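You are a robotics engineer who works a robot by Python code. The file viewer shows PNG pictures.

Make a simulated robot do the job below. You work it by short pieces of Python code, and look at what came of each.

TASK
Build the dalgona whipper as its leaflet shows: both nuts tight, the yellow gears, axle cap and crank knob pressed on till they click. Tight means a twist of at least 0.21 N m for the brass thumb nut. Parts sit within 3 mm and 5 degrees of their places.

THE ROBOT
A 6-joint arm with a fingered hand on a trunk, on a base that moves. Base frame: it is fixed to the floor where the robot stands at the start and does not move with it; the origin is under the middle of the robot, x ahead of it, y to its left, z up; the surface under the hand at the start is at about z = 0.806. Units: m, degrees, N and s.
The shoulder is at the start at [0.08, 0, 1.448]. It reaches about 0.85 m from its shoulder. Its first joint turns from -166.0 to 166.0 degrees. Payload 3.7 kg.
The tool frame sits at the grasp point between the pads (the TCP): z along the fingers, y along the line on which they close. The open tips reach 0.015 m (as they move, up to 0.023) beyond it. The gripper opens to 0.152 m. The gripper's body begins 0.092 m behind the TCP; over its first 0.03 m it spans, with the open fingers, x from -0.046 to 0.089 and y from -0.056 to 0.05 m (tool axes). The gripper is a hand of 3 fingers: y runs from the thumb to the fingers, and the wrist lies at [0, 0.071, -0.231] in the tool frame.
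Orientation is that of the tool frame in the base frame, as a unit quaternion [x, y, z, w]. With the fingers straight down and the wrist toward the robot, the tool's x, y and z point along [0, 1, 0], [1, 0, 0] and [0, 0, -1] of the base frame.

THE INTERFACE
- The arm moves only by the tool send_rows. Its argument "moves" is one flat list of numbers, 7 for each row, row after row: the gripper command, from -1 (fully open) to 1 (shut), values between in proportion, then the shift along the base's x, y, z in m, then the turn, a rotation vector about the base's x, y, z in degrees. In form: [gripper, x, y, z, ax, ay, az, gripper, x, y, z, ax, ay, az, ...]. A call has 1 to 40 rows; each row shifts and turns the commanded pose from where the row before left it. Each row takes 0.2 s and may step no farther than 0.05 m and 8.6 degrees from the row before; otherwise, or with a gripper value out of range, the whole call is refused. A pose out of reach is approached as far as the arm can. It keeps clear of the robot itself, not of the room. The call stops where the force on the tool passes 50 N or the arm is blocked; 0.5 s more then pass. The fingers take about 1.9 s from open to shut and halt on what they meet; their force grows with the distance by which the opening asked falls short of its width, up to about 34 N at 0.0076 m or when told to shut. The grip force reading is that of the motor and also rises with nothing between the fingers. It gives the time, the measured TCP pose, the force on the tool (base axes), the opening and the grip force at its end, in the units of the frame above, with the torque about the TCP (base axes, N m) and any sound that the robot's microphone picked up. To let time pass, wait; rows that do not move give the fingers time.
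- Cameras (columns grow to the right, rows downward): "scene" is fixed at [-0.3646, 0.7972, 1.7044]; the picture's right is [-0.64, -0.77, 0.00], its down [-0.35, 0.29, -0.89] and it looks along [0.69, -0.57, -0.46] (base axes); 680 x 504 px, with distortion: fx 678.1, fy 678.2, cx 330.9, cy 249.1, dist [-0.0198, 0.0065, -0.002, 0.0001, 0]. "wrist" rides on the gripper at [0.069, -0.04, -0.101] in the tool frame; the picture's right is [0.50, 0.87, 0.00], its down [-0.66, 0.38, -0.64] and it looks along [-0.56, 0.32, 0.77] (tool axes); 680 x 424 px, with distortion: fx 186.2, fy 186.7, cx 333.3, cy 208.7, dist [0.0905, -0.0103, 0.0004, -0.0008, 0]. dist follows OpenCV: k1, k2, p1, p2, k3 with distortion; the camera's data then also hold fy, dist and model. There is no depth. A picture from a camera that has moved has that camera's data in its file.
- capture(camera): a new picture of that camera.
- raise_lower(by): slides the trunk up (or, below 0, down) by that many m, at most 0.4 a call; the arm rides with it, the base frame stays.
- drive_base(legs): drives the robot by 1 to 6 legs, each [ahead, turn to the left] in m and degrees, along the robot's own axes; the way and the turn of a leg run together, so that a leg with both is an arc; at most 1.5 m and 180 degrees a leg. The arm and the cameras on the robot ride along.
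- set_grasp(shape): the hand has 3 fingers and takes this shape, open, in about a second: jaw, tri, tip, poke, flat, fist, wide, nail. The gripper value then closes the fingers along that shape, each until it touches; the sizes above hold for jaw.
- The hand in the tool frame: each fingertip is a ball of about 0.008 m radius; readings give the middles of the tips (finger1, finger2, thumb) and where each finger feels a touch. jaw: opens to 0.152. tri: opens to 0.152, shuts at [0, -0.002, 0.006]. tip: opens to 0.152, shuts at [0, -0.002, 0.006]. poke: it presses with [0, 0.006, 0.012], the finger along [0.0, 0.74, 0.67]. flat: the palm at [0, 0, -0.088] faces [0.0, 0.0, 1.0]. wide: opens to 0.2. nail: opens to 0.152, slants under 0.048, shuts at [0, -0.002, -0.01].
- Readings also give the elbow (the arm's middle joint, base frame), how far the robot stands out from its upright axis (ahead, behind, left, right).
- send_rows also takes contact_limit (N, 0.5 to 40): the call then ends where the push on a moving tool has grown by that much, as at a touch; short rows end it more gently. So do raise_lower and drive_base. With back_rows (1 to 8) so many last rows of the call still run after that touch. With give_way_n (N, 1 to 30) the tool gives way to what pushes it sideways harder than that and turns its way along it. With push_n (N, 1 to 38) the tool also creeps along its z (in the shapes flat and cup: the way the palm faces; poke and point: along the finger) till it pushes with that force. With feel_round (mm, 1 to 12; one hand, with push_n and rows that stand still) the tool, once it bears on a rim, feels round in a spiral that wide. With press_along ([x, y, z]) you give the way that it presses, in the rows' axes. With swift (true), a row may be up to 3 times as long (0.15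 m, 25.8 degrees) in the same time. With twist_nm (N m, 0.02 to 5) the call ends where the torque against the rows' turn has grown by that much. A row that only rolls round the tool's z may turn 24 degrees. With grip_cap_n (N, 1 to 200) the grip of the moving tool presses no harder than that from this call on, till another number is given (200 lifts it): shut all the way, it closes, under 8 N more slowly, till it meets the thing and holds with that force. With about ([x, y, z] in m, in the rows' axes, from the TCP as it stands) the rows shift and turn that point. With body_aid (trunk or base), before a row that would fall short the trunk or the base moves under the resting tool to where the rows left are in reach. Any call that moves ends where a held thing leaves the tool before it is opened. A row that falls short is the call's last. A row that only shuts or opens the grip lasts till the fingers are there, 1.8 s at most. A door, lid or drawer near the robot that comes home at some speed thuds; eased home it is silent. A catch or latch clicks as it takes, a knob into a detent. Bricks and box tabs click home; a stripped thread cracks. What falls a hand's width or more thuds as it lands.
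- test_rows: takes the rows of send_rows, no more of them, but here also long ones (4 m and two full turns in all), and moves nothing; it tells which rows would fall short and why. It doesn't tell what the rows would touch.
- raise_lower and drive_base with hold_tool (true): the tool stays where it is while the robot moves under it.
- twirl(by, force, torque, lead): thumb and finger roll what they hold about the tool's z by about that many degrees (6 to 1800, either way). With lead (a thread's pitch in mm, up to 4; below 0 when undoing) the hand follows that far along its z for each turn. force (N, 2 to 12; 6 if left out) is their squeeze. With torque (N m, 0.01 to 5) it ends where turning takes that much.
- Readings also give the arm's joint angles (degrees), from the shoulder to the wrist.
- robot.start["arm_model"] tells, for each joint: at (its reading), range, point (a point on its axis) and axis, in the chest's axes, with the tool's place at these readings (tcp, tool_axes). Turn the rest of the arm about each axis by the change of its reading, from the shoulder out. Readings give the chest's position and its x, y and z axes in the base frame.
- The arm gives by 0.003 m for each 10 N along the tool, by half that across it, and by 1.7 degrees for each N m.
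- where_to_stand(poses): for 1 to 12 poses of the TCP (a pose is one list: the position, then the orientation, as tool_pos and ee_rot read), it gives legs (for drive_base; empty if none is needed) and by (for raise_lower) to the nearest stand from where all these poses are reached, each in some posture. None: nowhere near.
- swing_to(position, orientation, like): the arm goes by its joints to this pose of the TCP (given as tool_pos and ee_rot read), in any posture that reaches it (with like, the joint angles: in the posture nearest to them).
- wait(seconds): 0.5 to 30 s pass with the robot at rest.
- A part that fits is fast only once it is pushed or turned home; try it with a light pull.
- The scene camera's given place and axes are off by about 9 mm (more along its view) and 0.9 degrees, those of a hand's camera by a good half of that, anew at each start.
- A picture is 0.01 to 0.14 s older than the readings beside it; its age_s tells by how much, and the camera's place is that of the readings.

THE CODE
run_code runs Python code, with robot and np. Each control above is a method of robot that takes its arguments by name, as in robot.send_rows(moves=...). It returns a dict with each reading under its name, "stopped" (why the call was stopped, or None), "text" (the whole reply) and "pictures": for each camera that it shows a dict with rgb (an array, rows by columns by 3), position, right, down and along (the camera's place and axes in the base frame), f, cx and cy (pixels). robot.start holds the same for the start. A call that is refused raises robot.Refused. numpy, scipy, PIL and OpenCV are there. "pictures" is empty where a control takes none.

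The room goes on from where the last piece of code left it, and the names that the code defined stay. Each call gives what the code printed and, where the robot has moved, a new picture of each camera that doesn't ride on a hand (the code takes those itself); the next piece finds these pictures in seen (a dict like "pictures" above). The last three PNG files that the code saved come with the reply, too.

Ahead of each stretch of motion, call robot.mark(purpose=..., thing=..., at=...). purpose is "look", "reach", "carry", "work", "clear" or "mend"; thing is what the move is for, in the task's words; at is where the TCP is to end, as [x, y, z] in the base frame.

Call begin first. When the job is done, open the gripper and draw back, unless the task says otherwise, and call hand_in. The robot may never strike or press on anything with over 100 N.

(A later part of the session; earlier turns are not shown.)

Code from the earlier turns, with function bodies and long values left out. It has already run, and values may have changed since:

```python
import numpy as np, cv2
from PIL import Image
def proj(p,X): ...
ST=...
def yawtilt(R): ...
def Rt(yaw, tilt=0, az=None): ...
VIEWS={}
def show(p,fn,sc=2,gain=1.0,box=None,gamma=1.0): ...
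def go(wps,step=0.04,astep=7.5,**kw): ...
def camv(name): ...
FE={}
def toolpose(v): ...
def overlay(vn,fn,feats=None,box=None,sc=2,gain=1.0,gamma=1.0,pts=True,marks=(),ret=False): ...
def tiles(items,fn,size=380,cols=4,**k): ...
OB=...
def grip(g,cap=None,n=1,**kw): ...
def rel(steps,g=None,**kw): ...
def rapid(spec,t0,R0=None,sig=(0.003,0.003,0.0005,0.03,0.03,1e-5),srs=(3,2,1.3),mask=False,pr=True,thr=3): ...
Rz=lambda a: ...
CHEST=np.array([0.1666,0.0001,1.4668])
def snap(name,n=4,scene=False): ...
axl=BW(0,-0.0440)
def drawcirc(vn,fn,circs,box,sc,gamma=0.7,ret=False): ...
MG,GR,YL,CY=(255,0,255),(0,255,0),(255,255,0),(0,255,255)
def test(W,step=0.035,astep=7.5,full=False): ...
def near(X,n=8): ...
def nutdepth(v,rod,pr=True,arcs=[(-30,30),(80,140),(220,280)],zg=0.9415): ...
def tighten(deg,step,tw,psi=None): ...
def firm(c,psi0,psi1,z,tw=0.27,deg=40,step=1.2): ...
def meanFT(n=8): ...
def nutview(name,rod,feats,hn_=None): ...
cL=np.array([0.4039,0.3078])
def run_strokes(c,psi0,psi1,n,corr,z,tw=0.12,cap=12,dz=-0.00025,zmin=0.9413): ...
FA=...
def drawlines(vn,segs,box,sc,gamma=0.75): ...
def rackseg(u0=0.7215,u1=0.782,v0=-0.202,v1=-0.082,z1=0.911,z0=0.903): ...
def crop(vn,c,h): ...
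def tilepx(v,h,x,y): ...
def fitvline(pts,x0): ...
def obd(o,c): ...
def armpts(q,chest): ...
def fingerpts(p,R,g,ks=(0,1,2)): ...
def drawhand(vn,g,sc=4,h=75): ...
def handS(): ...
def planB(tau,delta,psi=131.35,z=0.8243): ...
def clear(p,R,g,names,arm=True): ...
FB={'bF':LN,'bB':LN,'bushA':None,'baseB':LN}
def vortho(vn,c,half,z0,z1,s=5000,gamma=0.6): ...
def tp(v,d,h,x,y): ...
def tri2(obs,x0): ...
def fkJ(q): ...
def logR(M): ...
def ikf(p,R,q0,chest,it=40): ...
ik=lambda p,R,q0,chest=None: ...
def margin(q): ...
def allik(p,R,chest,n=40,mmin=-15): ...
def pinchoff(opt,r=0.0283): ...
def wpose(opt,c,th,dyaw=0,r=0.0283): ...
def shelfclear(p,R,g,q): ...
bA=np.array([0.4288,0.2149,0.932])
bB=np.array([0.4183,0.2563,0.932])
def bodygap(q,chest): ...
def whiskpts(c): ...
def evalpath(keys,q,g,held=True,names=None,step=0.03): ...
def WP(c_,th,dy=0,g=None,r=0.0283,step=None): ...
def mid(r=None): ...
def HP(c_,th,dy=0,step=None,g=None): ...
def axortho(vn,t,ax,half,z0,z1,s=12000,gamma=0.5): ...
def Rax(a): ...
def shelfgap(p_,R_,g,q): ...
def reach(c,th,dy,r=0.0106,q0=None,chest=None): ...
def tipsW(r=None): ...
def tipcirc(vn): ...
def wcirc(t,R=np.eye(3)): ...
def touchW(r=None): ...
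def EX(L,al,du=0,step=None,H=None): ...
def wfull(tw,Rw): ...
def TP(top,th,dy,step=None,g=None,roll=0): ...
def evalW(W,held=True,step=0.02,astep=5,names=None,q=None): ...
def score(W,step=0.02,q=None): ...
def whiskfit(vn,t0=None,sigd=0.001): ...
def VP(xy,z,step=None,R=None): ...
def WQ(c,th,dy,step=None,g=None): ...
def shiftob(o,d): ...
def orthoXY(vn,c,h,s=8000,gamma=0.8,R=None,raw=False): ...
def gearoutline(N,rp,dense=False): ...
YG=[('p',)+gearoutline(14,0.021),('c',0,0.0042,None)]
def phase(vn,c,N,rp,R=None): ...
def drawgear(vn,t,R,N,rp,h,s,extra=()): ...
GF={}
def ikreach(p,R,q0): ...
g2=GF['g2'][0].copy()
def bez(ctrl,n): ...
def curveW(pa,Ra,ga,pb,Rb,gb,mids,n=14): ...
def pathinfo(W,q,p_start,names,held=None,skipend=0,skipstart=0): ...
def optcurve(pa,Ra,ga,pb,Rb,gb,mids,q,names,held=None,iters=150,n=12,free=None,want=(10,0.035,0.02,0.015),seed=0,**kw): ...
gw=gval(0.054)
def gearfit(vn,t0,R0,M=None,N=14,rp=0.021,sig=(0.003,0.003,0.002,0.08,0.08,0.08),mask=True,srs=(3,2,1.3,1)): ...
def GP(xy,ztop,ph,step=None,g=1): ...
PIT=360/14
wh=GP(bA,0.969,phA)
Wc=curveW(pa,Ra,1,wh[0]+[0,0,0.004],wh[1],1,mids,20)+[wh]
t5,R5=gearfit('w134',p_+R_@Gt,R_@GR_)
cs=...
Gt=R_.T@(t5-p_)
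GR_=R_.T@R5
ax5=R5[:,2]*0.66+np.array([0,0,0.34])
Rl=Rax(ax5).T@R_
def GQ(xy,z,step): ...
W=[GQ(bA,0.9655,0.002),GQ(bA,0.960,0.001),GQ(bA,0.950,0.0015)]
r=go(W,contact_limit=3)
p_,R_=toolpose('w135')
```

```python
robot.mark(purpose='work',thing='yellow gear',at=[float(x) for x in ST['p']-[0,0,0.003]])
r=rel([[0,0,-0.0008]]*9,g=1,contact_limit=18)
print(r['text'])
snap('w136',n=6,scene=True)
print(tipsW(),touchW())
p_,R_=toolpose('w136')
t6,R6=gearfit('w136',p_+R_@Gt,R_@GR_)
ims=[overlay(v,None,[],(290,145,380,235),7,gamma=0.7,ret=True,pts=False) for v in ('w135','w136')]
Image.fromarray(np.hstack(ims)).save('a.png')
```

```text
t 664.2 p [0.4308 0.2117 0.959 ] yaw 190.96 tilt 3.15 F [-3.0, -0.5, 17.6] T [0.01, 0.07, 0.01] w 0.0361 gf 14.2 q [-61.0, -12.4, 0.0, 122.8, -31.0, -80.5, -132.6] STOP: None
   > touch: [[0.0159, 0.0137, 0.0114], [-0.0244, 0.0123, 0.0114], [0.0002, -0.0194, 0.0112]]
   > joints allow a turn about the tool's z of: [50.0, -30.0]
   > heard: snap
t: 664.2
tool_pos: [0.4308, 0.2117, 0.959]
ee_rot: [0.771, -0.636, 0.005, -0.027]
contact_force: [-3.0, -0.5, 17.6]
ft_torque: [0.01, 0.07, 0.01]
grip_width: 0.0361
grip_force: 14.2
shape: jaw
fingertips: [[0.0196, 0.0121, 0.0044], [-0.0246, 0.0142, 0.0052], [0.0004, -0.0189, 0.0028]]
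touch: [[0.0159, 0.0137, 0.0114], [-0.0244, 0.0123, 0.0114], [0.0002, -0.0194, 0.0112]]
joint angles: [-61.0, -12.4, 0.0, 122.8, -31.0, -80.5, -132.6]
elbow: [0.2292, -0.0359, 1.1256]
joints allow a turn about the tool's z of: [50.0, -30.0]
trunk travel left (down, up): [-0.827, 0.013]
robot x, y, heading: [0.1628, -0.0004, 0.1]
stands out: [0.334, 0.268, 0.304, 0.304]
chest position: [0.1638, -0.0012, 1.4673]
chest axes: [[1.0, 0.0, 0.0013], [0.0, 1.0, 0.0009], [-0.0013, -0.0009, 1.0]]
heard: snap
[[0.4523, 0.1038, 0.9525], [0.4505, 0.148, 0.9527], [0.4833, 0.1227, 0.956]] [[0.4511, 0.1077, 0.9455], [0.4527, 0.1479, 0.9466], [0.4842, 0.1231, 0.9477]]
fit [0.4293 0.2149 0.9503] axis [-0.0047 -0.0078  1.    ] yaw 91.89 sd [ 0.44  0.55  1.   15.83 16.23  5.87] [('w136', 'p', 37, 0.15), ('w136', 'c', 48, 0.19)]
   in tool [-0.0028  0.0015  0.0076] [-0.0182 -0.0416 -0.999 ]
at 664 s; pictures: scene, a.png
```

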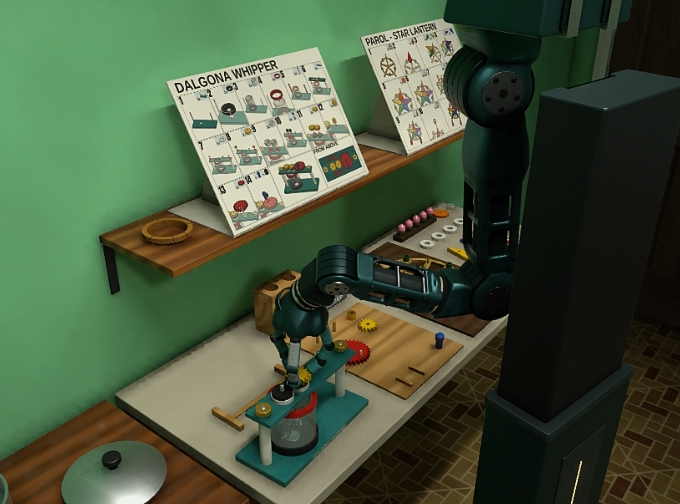

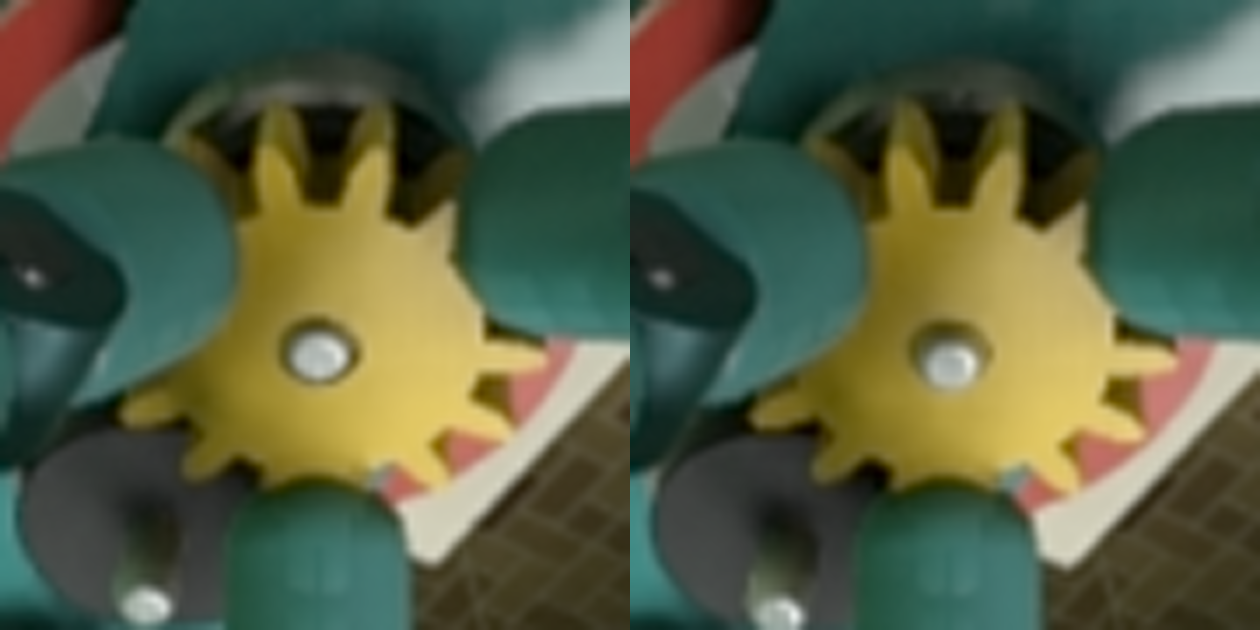

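```python
robot.mark(purpose='work',thing='yellow gear',at=[float(x) for x in ST['p']+[0,0,0.003]])
r=rel([[0,0,0.0027],[0,0,0.0027],[0,0,0.0015],[0,0,0.001]],g=1)
snap('w137',n=6,scene=True)
print(tipsW(),touchW())
p_,R_=toolpose('w137')
t7,R7=gearfit('w137',p_+R_@Gt,R_@GR_)
ims=[overlay(v,None,[],(290,145,380,235),7,gamma=0.7,ret=True,pts=False) for v in ('w136','w137')]
Image.fromarray(np.hstack(ims)).save('a.png')
ims=[overlay(v,None,[],(270,355,325,405),11,gamma=0.8,ret=True,pts=False) for v in ('Sw136','Sw137')]
Image.fromarray(np.hstack(ims)).save('b.png')
```

```text
t 665.3 p [0.4295 0.2111 0.9605] yaw 190.96 tilt 2.79 F [2.8, 0.4, -0.6] T [0.04, -0.09, 0.0] w 0.0358 gf 13.6 q [-61.5, -12.3, 0.0, 123.6, -31.3, -81.7, -132.7] STOP: None
   > touch: [[0.016, 0.0142, 0.0113], [-0.0239, 0.0117, 0.0121], [0.0001, -0.0208, 0.0129]]
   > joints allow a turn about the tool's z of: [50.0, -30.0]
[[0.4507, 0.1036, 0.9558], [0.4494, 0.1478, 0.9562], [0.4824, 0.1233, 0.9574]] [[0.449, 0.1074, 0.9489], [0.4518, 0.1472, 0.949], [0.4841, 0.123, 0.9492]]
fit [0.4279 0.2143 0.9531] axis [-0.0094 -0.0092  0.9999] yaw 92.07 sd [ 0.44  0.55  1.02 16.37 16.77  5.87] [('w137', 'p', 40, 0.16), ('w137', 'c', 48, 0.13)]
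   in tool [-0.0027  0.0014  0.0081] [-0.0117 -0.0347 -0.9993]
at 665 s; pictures: scene, a.png, b.png
```

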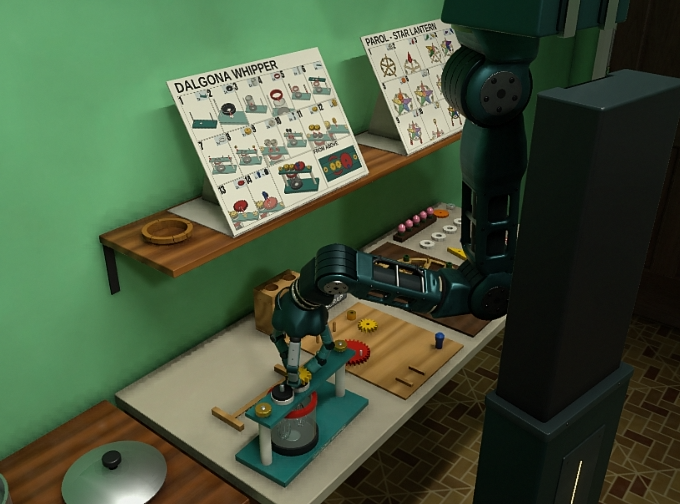

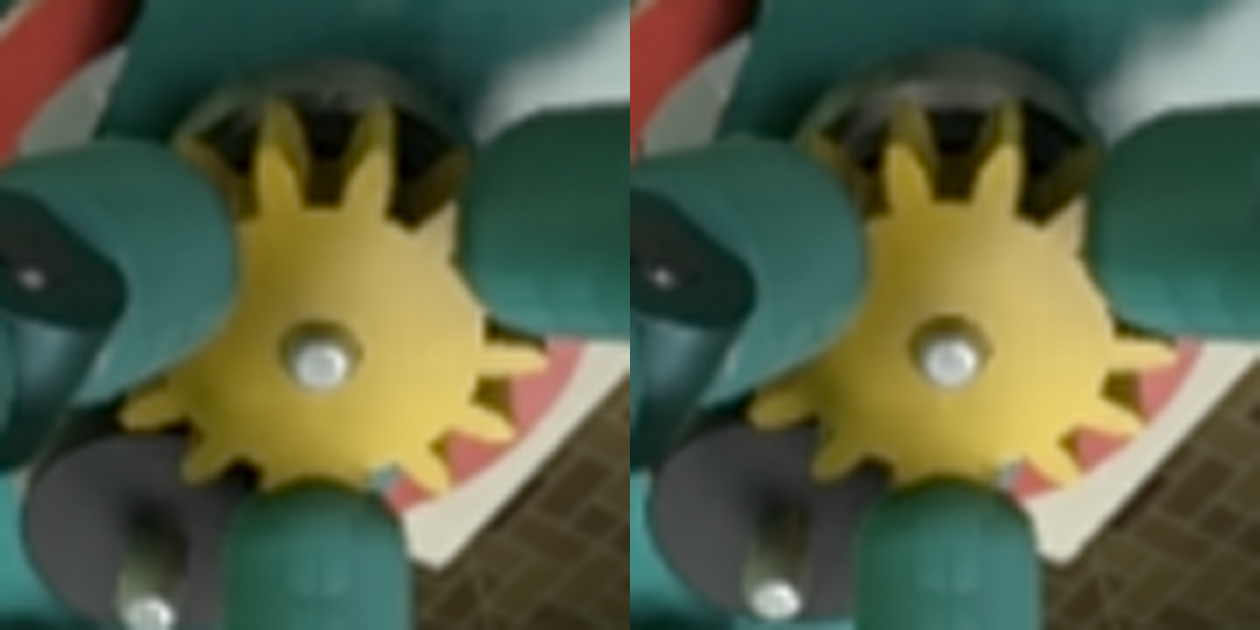

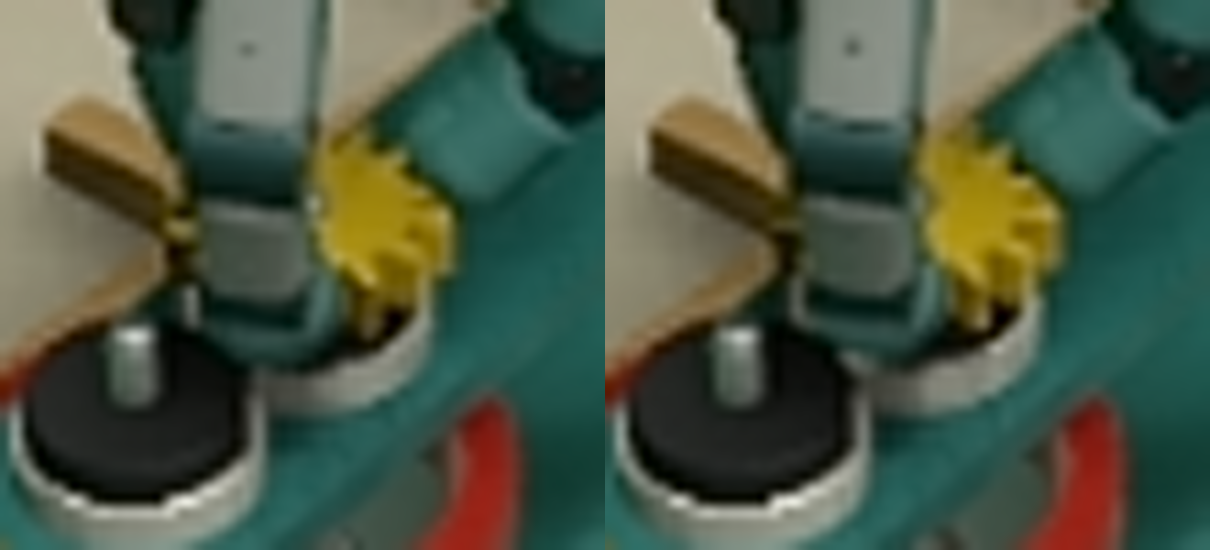

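```python
sp=np.array([0.655,-0.125,0.822]);vs=near(sp,16);print(vs)
tiles([(v,sp-[0,0,0.008],0.028,[]) for v in vs[:12]],'a.png',size=330)
```

```text
['w29', 'w28', 'w92', 'w91', 'w130', 'w132', 'w133', 'w66', 'w129', 'w131', 'w65', 'w45', 'w46', 'w44', 'w0', 'w47']
at 665 s; pictures: a.png
```

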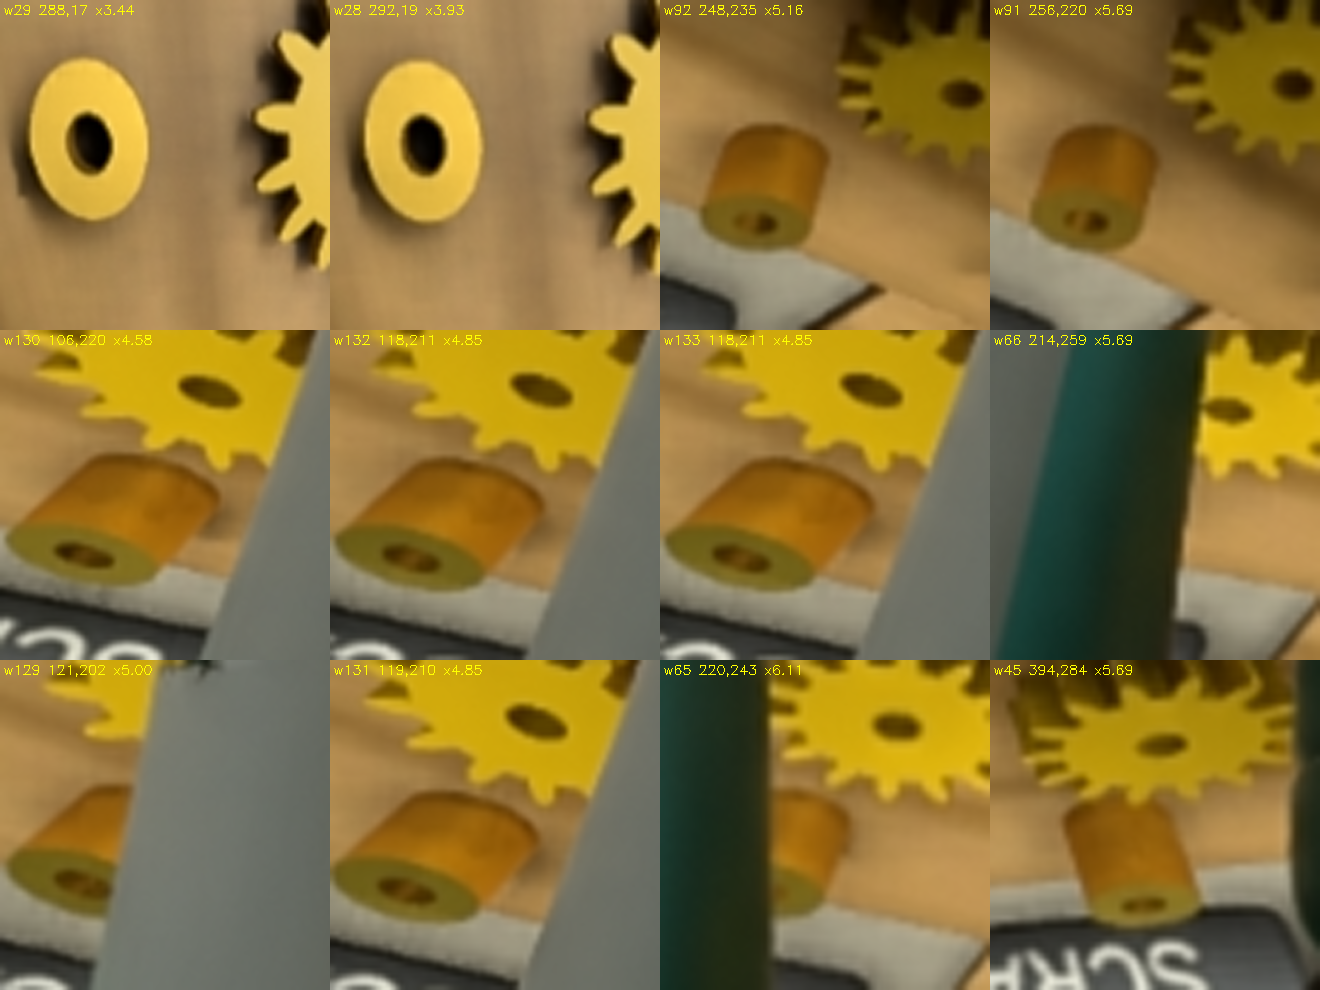

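```python
def hit(vn,uv,z):
    q=camv(vn);X=np.array([0.6,-0.1,z])
    for _ in range(30):
        f0=proj(q,X);J=np.stack([(proj(q,X+np.eye(3)[i]*1e-5)-f0)/1e-5 for i in (0,1)],1);d=np.linalg.solve(J,np.array(uv)-f0);X[:2]+=d*min(1,0.03/np.linalg.norm(d))
    return X
for z in (0.820,0.822,0.824):
    print(z,[hit(v,uv,z).round(4)[:2] for v,uv in (('w29',(288+89/3.44-.5,17+143/3.44-.5)),('w92',(248+96/5.16-.5,235+221/5.16-.5)),('w130',(106+85/4.58-.5,220+225/4.58-.5)),('w45',(394+153/5.69-.5,284+245/5.69-.5)))])
s0=hit('w29',(288+89/3.44-.5,17+143/3.44-.5),0.822)
for rr in (0.0100,0.0105,0.011,0.0115):
    SPM=[('c',0,rr,None),('c',0,0.0043,None)]
    print(rr,end=' ');ts,_=rapid({v:SPM for v in ('w29','w28','w92','w91','w130')},s0,None,sig=(0.003,0.003,0.003,1e-4,1e-4,1e-5))
ims=[drawcirc(v,None,[(ts,0.011,MG),(ts,0.0043,MG),(ts*[1,1,0]+[0,0,0.806],0.011,CY)],crop(v,ts-[0,0,0.008],24),9,ret=True) for v in ('w29','w92','w130')]
Image.fromarray(np.hstack(ims)).save('a.png')
```

```text
code249:4: RuntimeWarning: divide by zero encountered in scalar divide
  f0=proj(q,X);J=np.stack([(proj(q,X+np.eye(3)[i]*1e-5)-f0)/1e-5 for i in (0,1)],1);d=np.linalg.solve(J,np.array(uv)-f0);X[:2]+=d*min(1,0.03/np.linalg.norm(d))
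0.82 [array([ 0.6704, -0.1286]), array([ 0.6718, -0.1276]), array([ 0.6725, -0.1286]), array([ 0.6767, -0.1272])]
0.822 [array([ 0.6702, -0.1287]), array([ 0.6687, -0.1297]), array([ 0.6679, -0.1285]), array([ 0.6705, -0.1288])]
0.824 [array([ 0.6701, -0.1288]), array([ 0.6657, -0.1318]), array([ 0.6633, -0.1284]), array([ 0.6643, -0.1304])]
0.01 fit [ 0.6703 -0.1284  0.8213] axis [-0. -0.  1.] yaw -0.00 sd [0.06 0.05 0.06 0.1  0.1  0.01] [('w29', 'c', 48, 0.12), ('w28', 'c', 19, 0.6), ('w28', 'c', 48, 0.86), ('w92', 'c', 44, 0.58), ('w92', 'c', 48, 0.14), ('w91', 'c', 41, 0.6), ('w91', 'c', 48, 0.32), ('w130', 'c', 41, 0.61), ('w130', 'c', 48, 0.24)]
0.0105 fit [ 0.67   -0.1284  0.8215] axis [-0. -0.  1.] yaw 0.00 sd [0.06 0.04 0.06 0.1  0.1  0.01] [('w29', 'c', 46, 0.97), ('w29', 'c', 48, 0.19), ('w28', 'c', 40, 0.6), ('w28', 'c', 48, 0.56), ('w92', 'c', 46, 0.32), ('w92', 'c', 48, 0.18), ('w91', 'c', 46, 0.37), ('w91', 'c', 48, 0.39), ('w130', 'c', 47, 0.41), ('w130', 'c', 48, 0.24)]
0.011 fit [ 0.6701 -0.1284  0.8214] axis [0. 0. 1.] yaw 0.00 sd [0.05 0.03 0.06 0.1  0.1  0.01] [('w29', 'c', 48, 0.16), ('w29', 'c', 48, 0.16), ('w28', 'c', 48, 0.58), ('w28', 'c', 48, 0.59), ('w92', 'c', 48, 0.18), ('w92', 'c', 48, 0.18), ('w91', 'c', 47, 0.37), ('w91', 'c', 48, 0.39), ('w130', 'c', 47, 0.28), ('w130', 'c', 48, 0.2)]
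0.0115 fit [ 0.6702 -0.1284  0.8214] axis [0. 0. 1.] yaw 0.00 sd [0.06 0.04 0.06 0.1  0.1  0.01] [('w29', 'c', 48, 0.82), ('w29', 'c', 48, 0.12), ('w28', 'c', 46, 0.77), ('w28', 'c', 48, 0.69), ('w92', 'c', 48, 0.48), ('w92', 'c', 48, 0.18), ('w91', 'c', 48, 0.41), ('w91', 'c', 48, 0.36), ('w130', 'c', 47, 0.71), ('w130', 'c', 48, 0.18)]
at 665 s; pictures: a.png
```

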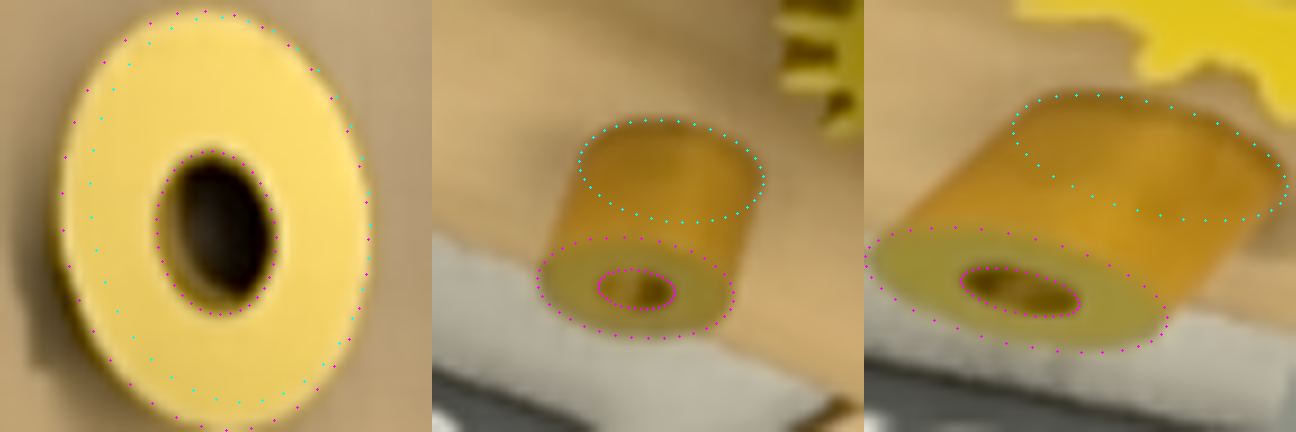

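```python
sp=ts.copy();OB['bsp']=('c',sp[0],sp[1],0.011,0.822);OB.pop('yg1',None);OB['gA']=('c',bA[0],bA[1],0.024,0.950)
NAMES=[n for n in OB if OB[n][0]=='c' and n not in ('spL','spR','rodL','rodR')]
p1=ST['p'].copy();R1=ST['R'].copy()
pd=p1+[0.0007,0.0002,-0.0018]
pa=pd+[0,0,0.016];pb=np.array([g2[0],g2[1],0.842]);Rb=Rt(107.9)
qa=ikf(pa,R1,ST['q'].copy(),CHEST)[0]
mids=optcurve(pa,R1,gw,pb,Rb,gw,[[0.43,0.21,1.03,0.05,0,0,0],[0.56,0.05,1.03,0.5,0,0,0],[0.61,-0.125,0.89,1,0,0,0]],qa,NAMES,free=[1,1,1,1,0.3,0.3,0],iters=200,skipend=1,skipstart=0,want=(12,0.035,0.02,0.018))
Wc=curveW(pa,R1,gw,pb,Rb,gw,mids,17)
I=pathinfo(Wc,qa.copy(),pa,NAMES,skipend=1);print({k:v for k,v in I.items() if k!='q'})
W0=[(pd,R1,1),(pd,R1,gw),(pd+[0,0,0.003],R1,gw),(pa,R1,gw)]
t_=test(W0+Wc,step=0.048,astep=8.3)
if 'every row' in t_ and I['ob'][0]>0.01 and I['shelf']>0.012:
    robot.mark(purpose='clear',thing='yellow gear',at=[float(x) for x in pa])
    r=go(W0)
    snap('w138',n=5,scene=False);print(tipsW(),touchW())
    tA,RA=rapid({'w138':YG[:1]},np.array([bA[0],bA[1],0.950]),Rz(14.9),sig=(0.002,0.002,0.002,0.02,0.02,0.08),srs=(3,2,1.3,1),mask=True)
    if not r.get('touch') and r['stopped'] is None:
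        robot.mark(purpose='reach',thing='second yellow gear',at=[float(x) for x in pb])
        r=go(Wc,step=0.048,astep=8.3)
        snap('w139',n=5,scene=True)
        t,R=rapid({'w139':YG},g2,GF['g2'][1],sig=(0.003,0.003,0.0004,1e-4,1e-4,0.05),srs=(3,1.5,1))
        Image.fromarray(np.hstack([drawgear('w138',tA,RA,14,0.021,0.04,8000),drawgear('w139',t,R,14,0.021,0.04,8000)])).save('a.png')
        show(VIEWS['w139'],'b.png',2,gamma=0.7)
        show(VIEWS['Sw139'],'c.png',9,gamma=0.8,box=(245,340,355,440))
```

```text
cost 0.475 {'m': 15.1, 'body': 0.053, 'shelf': 0.05, 'ob': (0.018, 'nutR', 5), 'L': 0.429, 'dq': 10.0, 'J': 86} [  10.   10.   73.  -38.  -67. -108.] iters 200
{'m': 15.1, 'body': 0.052, 'shelf': 0.05, 'ob': (0.0163, 'nutR', 7), 'L': 0.43, 'dq': 7.1, 'J': 86}
21 rows: every row is in reach
fingertips at the last pose, as now bent (base frame): [[0.592, -0.126, 0.837], [0.634, -0.111, 0.837], [0.621, -0.15, 0.837]]
t 667.1 p [0.4313 0.2101 0.9745] yaw 191.03 tilt 2.83 F [0.0, -0.5, -0.5] T [0.03, 0.0, 0.0] w 0.055 gf 0.1 q [-60.9, -11.7, 0.0, 126.2, -30.7, -84.3, -134.9] STOP: None
   > joints allow a turn about the tool's z of: [50.0, -30.0]
[[0.4464, 0.0903, 0.9668], [0.446, 0.1523, 0.9681], [0.5003, 0.1212, 0.9698]] []
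fit [0.4295 0.2142 0.9503] axis [-0.0019 -0.0027  1.    ] yaw 14.46 sd [ 0.43  0.54  1.08 13.41 13.47  6.05] [('w138', 'p', 98, 0.18)]
t 671.0 p [ 0.616  -0.1305  0.845 ] yaw 108.19 tilt 0.73 F [0.4, -0.3, -0.3] T [-0.01, -0.04, -0.02] w 0.055 gf 0.1 q [10.2, 10.8, 0.0, 73.0, -37.7, -67.7, -108.8] STOP: None
   > joints allow a turn about the tool's z of: [300.0, -40.0]
fit [ 0.6147 -0.1303  0.8159] axis [-0.  0.  1.] yaw -3.60 sd [0.16 0.18 0.37 0.1  0.1  4.43] [('w139', 'p', 98, 0.16), ('w139', 'c', 48, 0.03)]
at 671 s; pictures: scene, a.png, b.png, c.png
```

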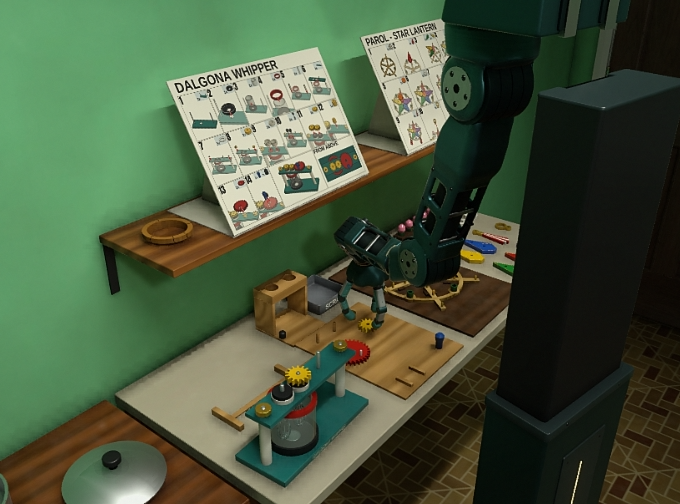

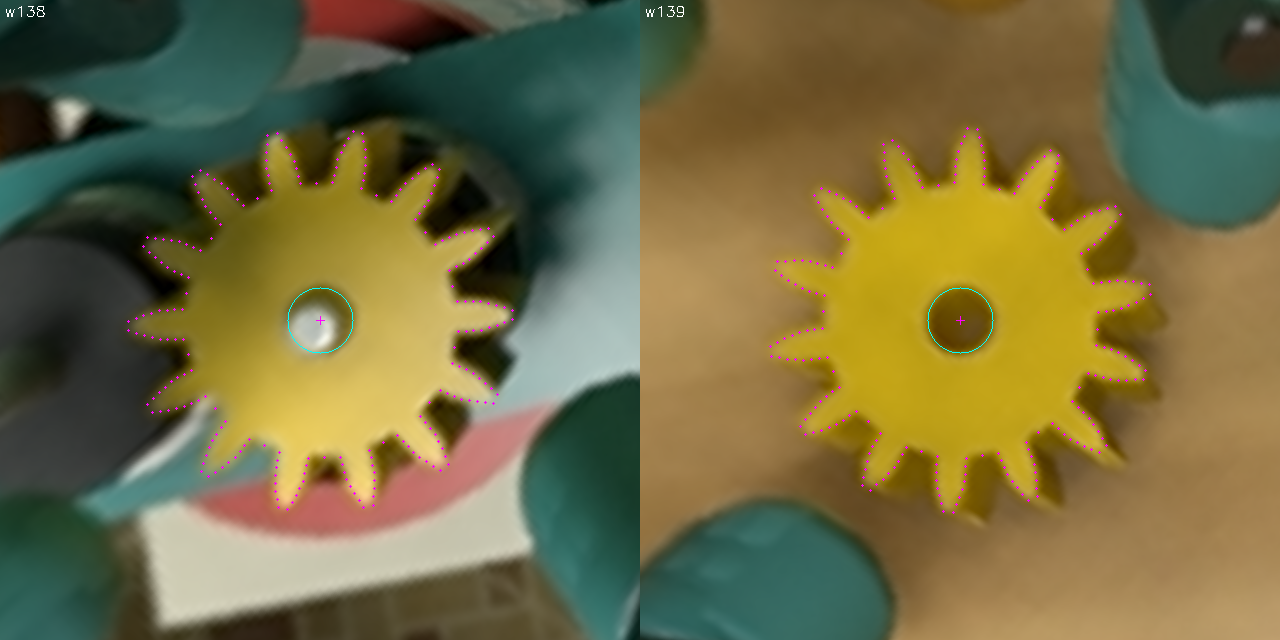

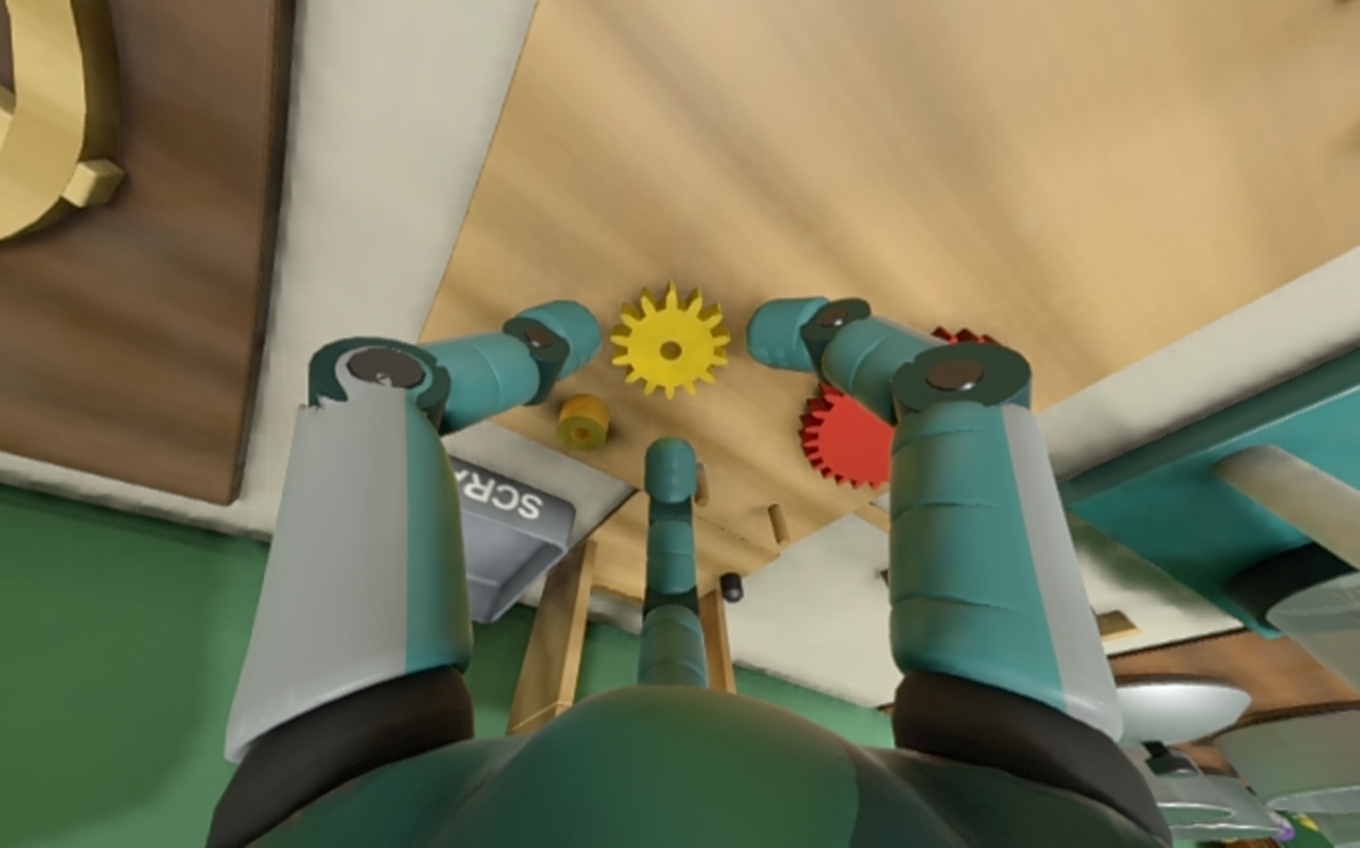

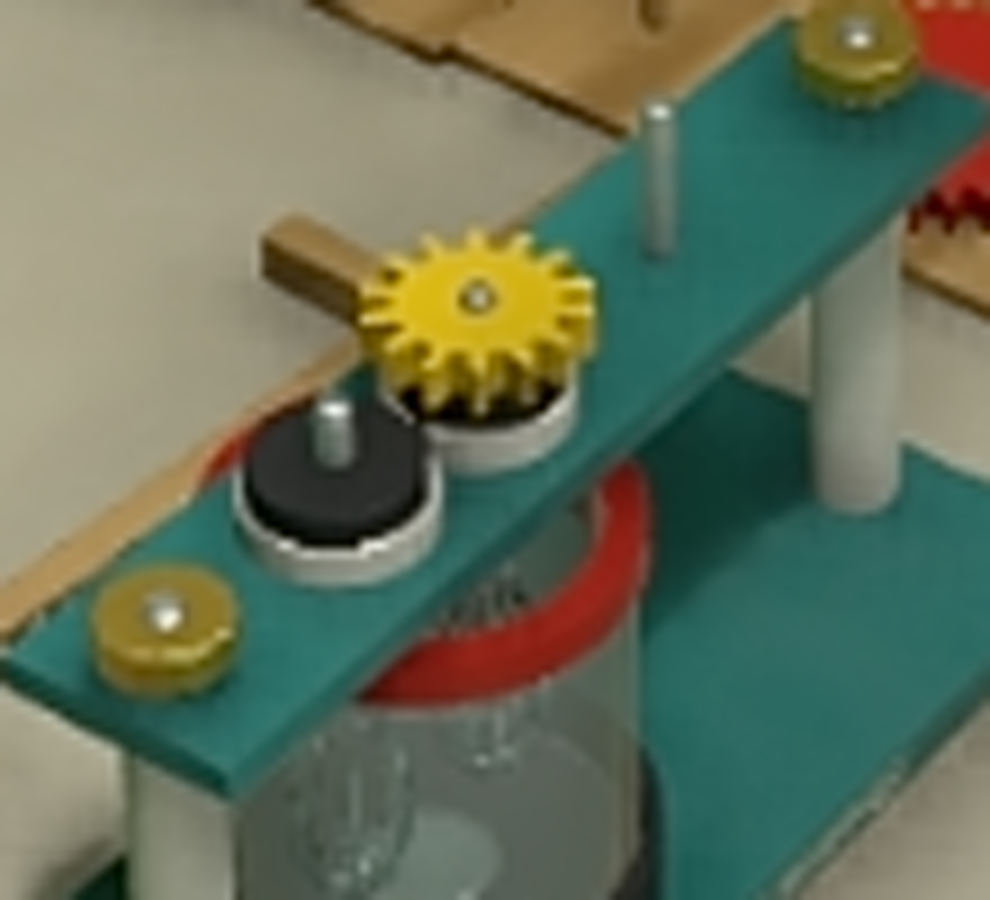

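```python
pg=np.array([t[0],t[1],0.8212]);Rg=Rt(107.9)
robot.mark(purpose='reach',thing='second yellow gear',at=[float(x) for x in pg])
W=[(pg+[0,0,0.013],Rg,gw,0.006),(pg+[0,0,0.003],Rg,gw,0.005),(pg,Rg,gw,0.001)]
r=go(W,contact_limit=3)
print(tipsW(),touchW())
if ST['p'][2]<0.824:
    r=grip(1,cap=12,n=2)
snap('w140',n=5)
print(tipsW(),touchW())
ph=phase('w140',t,14,0.021)
t2,R2=gearfit('w140',t,R,sig=(0.003,0.003,0.0005,0.02,0.02,0.08),srs=(5,4,3,2,1.3,1))
Image.fromarray(drawgear('w140',t2,R2,14,0.021,0.045,9000)).save('a.png')
```

```text
t 673.0 p [ 0.6134 -0.1316  0.8218] yaw 107.61 tilt 0.26 F [-0.9, -0.2, 0.5] T [0.01, 0.04, 0.02] w 0.0546 gf 0.0 q [10.6, 11.4, 0.0, 67.1, -39.3, -63.0, -104.7] STOP: stopped in row 7: the force on the tool changed by as much as was asked; the commanded pose now lies on the row's line, as far along as the tool got
   > touch: [[0.031, 0.0161, 0.0163], -, -]
   > joints allow a turn about the tool's z of: [80.0, -40.0]
   > stopped in row 7: the force on the tool changed by as much as was asked; the commanded pose now lies on the row's line, as far along as the tool got
[[0.5426, -0.2358, 0.8153], [0.6042, -0.2282, 0.8156], [0.5797, -0.2858, 0.8154]] [[0.543, -0.2371, 0.8054], None, None]
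t 674.2 p [ 0.6134 -0.1315  0.822 ] yaw 107.61 tilt 0.23 F [0.0, -0.1, 0.6] T [-0.02, 0.06, 0.02] w 0.0412 gf 11.8 q [10.6, 11.4, 0.0, 67.1, -39.3, -63.0, -104.6] STOP: None
   > mean force: [0.11, 0.24, 1.29]
   > touch: [[0.0205, 0.0117, 0.0075], [-0.0184, 0.0104, 0.0061], [0.0002, -0.0238, 0.0076]]
   > joints allow a turn about the tool's z of: [80.0, -40.0]
   tips [[0.0238, 0.0137, 0.0055], [-0.0226, 0.0127, 0.0042], [-0.0003, -0.0282, 0.0051]]
[[0.5512, -0.2386, 0.8166], [0.5974, -0.2345, 0.8181], [0.5798, -0.2776, 0.8171]] [[0.5547, -0.2402, 0.8146], [0.5935, -0.2373, 0.8161], [0.5788, -0.2733, 0.8146]]
fit [ 0.6127 -0.1331  0.816 ] axis [-0.0015  0.0003  1.    ] yaw -3.91 sd [ 0.21  0.24  0.44 11.7  11.85  5.17] [('w140', 'p', 53, 0.21), ('w140', 'c', 48, 0.06)]
   in tool [ 0.002  -0.0013  0.0062] [-0.0032  0.0009 -1.    ]
at 674 s; pictures: scene, a.png
```

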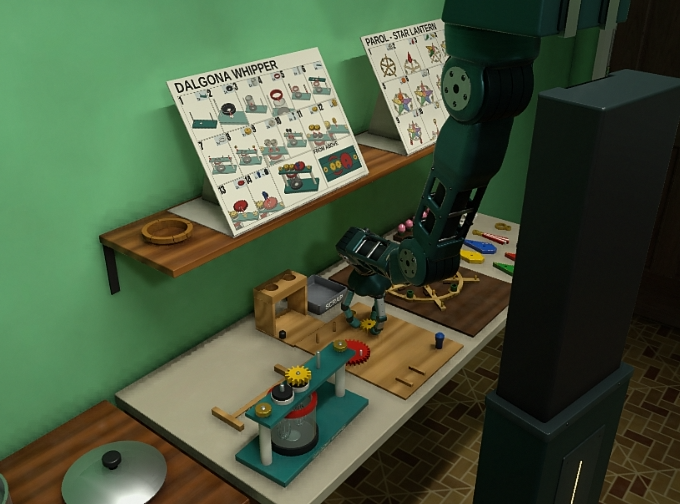

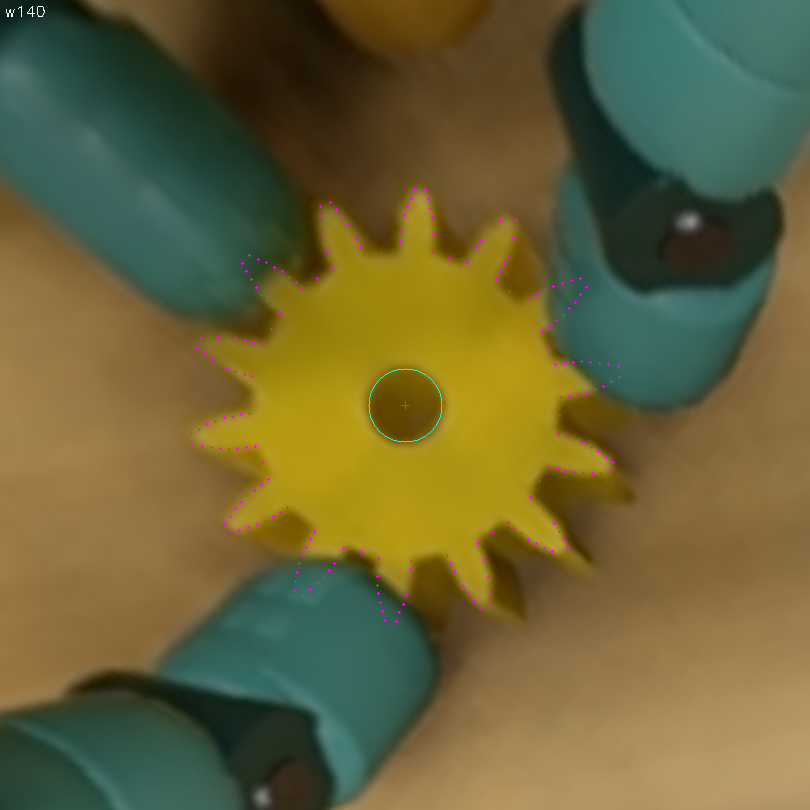

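```python
robot.mark(purpose='carry',thing='second yellow gear',at=[float(bB[0]),float(bB[1]),0.976])
r=rel([[0,0,0.003],[0,0,0.004],[0,0,0.006]],g=1)
snap('w141',n=6)
print(r['fingertips']);print(tipsW(),touchW())
p_,R_=toolpose('w141');p0_,R0_=toolpose('w140')
t4,R4=gearfit('w141',p_+R_@(R0_.T@(t2-p0_)),R_@R0_.T@R2)
Gt=R_.T@(t4-p_);GR_=R_.T@R4
Image.fromarray(drawgear('w141',t4,R4,14,0.021,0.04,9000)).save('a.png')
phB=1.85+2*PIT
wh=GP(bB,0.969,phB);print(wh[0],yawtilt(wh[1]))
heldG=[(Gt+np.array([0.017*np.cos(a),0.017*np.sin(a),0.005]),0.008) for a in np.radians(np.arange(0,360,45))]
OB.pop('yg2',None);NAMES=[n for n in OB if OB[n][0]=='c' and n not in ('spL','spR','rodL','rodR')]
pa=ST['p'].copy()+[0,0,0.004];Ra=ST['R'].copy()
mids=optcurve(pa,Ra,1,wh[0]+[0,0,0.004],wh[1],1,[[0.60,-0.11,0.90,0.0,0,0,0],[0.56,0.10,1.02,0.6,0,0,0],[0.43,0.255,1.0,1,0,0,0]],ST['q'].copy(),NAMES,held=heldG,free=[1,1,1,1,0.3,0.3,0],iters=250,skipend=1,skipstart=0,want=(8,0.035,0.02,0.018))
Wc=curveW(pa,Ra,1,wh[0]+[0,0,0.004],wh[1],1,mids,20)+[wh]
print({k:v for k,v in pathinfo(Wc,ST['q'].copy(),pa,NAMES,heldG,skipend=3,skipstart=1).items() if k!='q'})
for w in Wc: print(w[0].round(3),'%.0f %.0f'%yawtilt(w[1]),end=' | ')
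t_=test(Wc,step=0.048,astep=8.3)
```

```text
t 675.3 p [ 0.6122 -0.1302  0.8362] yaw 107.61 tilt 0.23 F [-0.8, -0.4, 0.0] T [-0.01, 0.01, 0.01] w 0.0411 gf 12.3 q [10.5, 10.4, 0.0, 71.5, -38.3, -65.7, -106.9] STOP: None
   > touch: [[0.021, 0.0119, 0.0085], [-0.0178, 0.0101, 0.0071], [0.0004, -0.0244, 0.008]]
   > joints allow a turn about the tool's z of: [110.0, -40.0]
[[0.0238, 0.0137, 0.0055], [-0.0226, 0.0127, 0.0042], [0.0001, -0.027, 0.0045]]
[[0.5505, -0.2377, 0.8301], [0.5967, -0.2335, 0.8316], [0.5785, -0.2755, 0.8312]] [[0.5535, -0.2391, 0.8271], [0.5922, -0.2367, 0.8287], [0.578, -0.2729, 0.8277]]
fit [ 0.6115 -0.1326  0.8298] axis [-0.0111  0.0003  0.9999] yaw -3.96 sd [ 0.4   0.47  0.89 14.83 15.27  5.38] [('w141', 'p', 49, 0.16), ('w141', 'c', 48, 0.06)]
   in tool [ 0.0024 -0.0014  0.0059] [ 0.006   0.0033 -1.    ]
[0.4176 0.259  0.9749] (np.float64(164.9021979099781), np.float64(0.39438834622290186))
cost 0.525 {'m': 8.4, 'body': 0.101, 'shelf': 0.04, 'ob': (0.0182, 'whAs', 10), 'L': 0.476, 'dq': 8.4, 'J': 86} [ -70.    2.  114.  -42. -107. -111.] iters 250
{'m': 8.4, 'body': 0.101, 'shelf': 0.04, 'ob': (0.0188, 'br0', 9), 'L': 0.481, 'dq': 5.2, 'J': 87}
[ 0.609 -0.117  0.843] 104 0 | [ 0.604 -0.1    0.849] 102 0 | [ 0.599 -0.079  0.858] 102 0 | [ 0.592 -0.056  0.869] 104 0 | [ 0.584 -0.03   0.881] 107 0 | [ 0.575 -0.004  0.894] 110 1 | [0.566 0.022 0.908] 115 1 | [0.555 0.049 0.922] 120 1 | [0.544 0.074 0.936] 126 1 | [0.533 0.099 0.949] 131 2 | [0.521 0.122 0.961] 137 2 | [0.508 0.144 0.971] 142 2 | [0.496 0.164 0.98 ] 148 2 | [0.483 0.182 0.987] 152 2 | [0.471 0.199 0.992] 156 2 | [0.458 0.213 0.994] 160 2 | [0.447 0.226 0.994] 162 2 | [0.436 0.238 0.992] 164 1 | [0.426 0.249 0.986] 165 1 | [0.418 0.259 0.979] 165 0 | [0.418 0.259 0.975] 165 0 | 21 rows: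 every row is in reach
fingertips at the last pose, as now bent (base frame): [[0.398, 0.239, 0.969], [0.411, 0.284, 0.969], [0.444, 0.251, 0.969]]
at 675 s; pictures: scene, a.png
```

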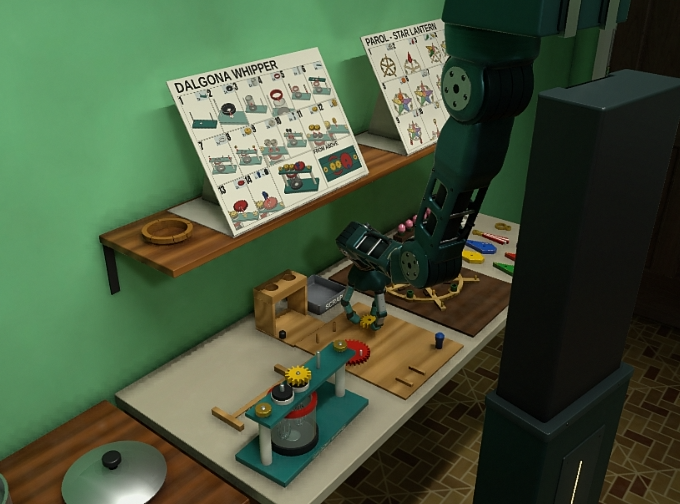

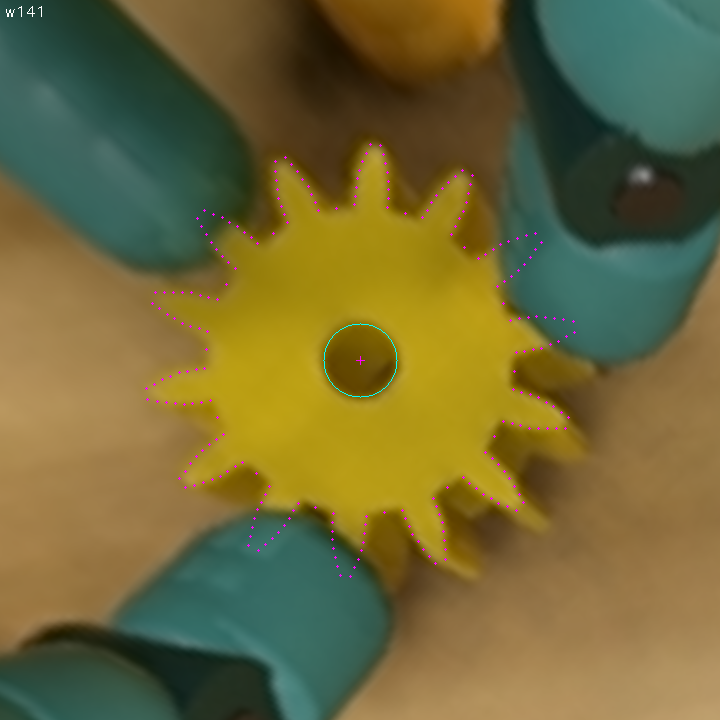

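```python
r=go(Wc,step=0.048,astep=8.3)
snap('w142',n=6,scene=True)
print(r['fingertips']);print(tipsW(),touchW())
p_,R_=toolpose('w142')
t5,R5=gearfit('w142',p_+R_@Gt,R_@GR_)
print('phase B',np.degrees(np.arctan2(R5[1,0],R5[0,0]))%PIT)
tA2,RA2=rapid({'w142':YG[:1]},np.array([bA[0],bA[1],0.950]),Rz(14.46),sig=(0.002,0.002,0.0003,1e-3,1e-3,0.05),srs=(2,1.3,1),mask=True)
cs=[(np.array([bB[0],bB[1],z]),r_,c_) for z,r_,c_ in ((0.940,0.018,MG),(0.932,0.018,MG),(0.932,0.0205,CY),(0.924,0.0205,CY))]+[(np.array([bA[0],bA[1],0.953]),0.003,GR),(np.array([axl[0],axl[1],0.962]),0.003,GR),(np.array([axl[0],axl[1],0.924]),0.004,GR),(np.array([cL[0],cL[1],0.939]),0.0137,GR)]
drawcirc('w142','a.png',cs,(265,30,415,260),5,gamma=0.6)
Image.fromarray(np.hstack([drawgear('w142',t5,R5,14,0.021,0.04,8000),drawgear('w142',tA2,RA2,14,0.021,0.04,8000)])).save('b.png')
show(VIEWS['Sw142'],'c.png',10,gamma=0.8,box=(245,340,335,425))
```

```text
t 680.0 p [0.4172 0.2563 0.9741] yaw 165.05 tilt 0.49 F [0.5, -0.2, 0.7] T [0.02, 0.0, 0.02] w 0.0411 gf 11.7 q [-69.6, 1.5, 0.0, 113.4, -41.7, -105.9, -110.7] STOP: None
   > touch: [[0.0199, 0.0128, 0.0077], [-0.0179, 0.0101, 0.0073], [0.0005, -0.0241, 0.0076]]
   > joints allow a turn about the tool's z of: [10.0, -60.0]
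[[0.0233, 0.0127, 0.0058], [-0.0226, 0.0127, 0.0042], [0.0001, -0.027, 0.0045]]
[[0.438, 0.155, 0.9687], [0.4584, 0.1962, 0.9699], [0.4839, 0.1582, 0.9698]] [[0.4394, 0.1581, 0.9668], [0.4586, 0.1908, 0.9669], [0.4811, 0.1591, 0.9667]]
fit [0.4183 0.255  0.9682] axis [0.0036 0.0107 0.9999] yaw 53.20 sd [ 0.19  0.57  0.9  14.84 16.31  5.41] [('w142', 'p', 49, 0.19), ('w142', 'c', 48, 0.08)]
   in tool [ 0.002  -0.0017  0.0061] [-0.003  -0.0005 -1.    ]
phase B 1.7697257966381912
fit [0.4289 0.2144 0.95  ] axis [-0.  0.  1.] yaw 14.50 sd [0.09 0.1  0.29 1.   1.   3.33] [('w142', 'p', 96, 0.26)]
at 680 s; pictures: scene, a.png, b.png, c.png
```

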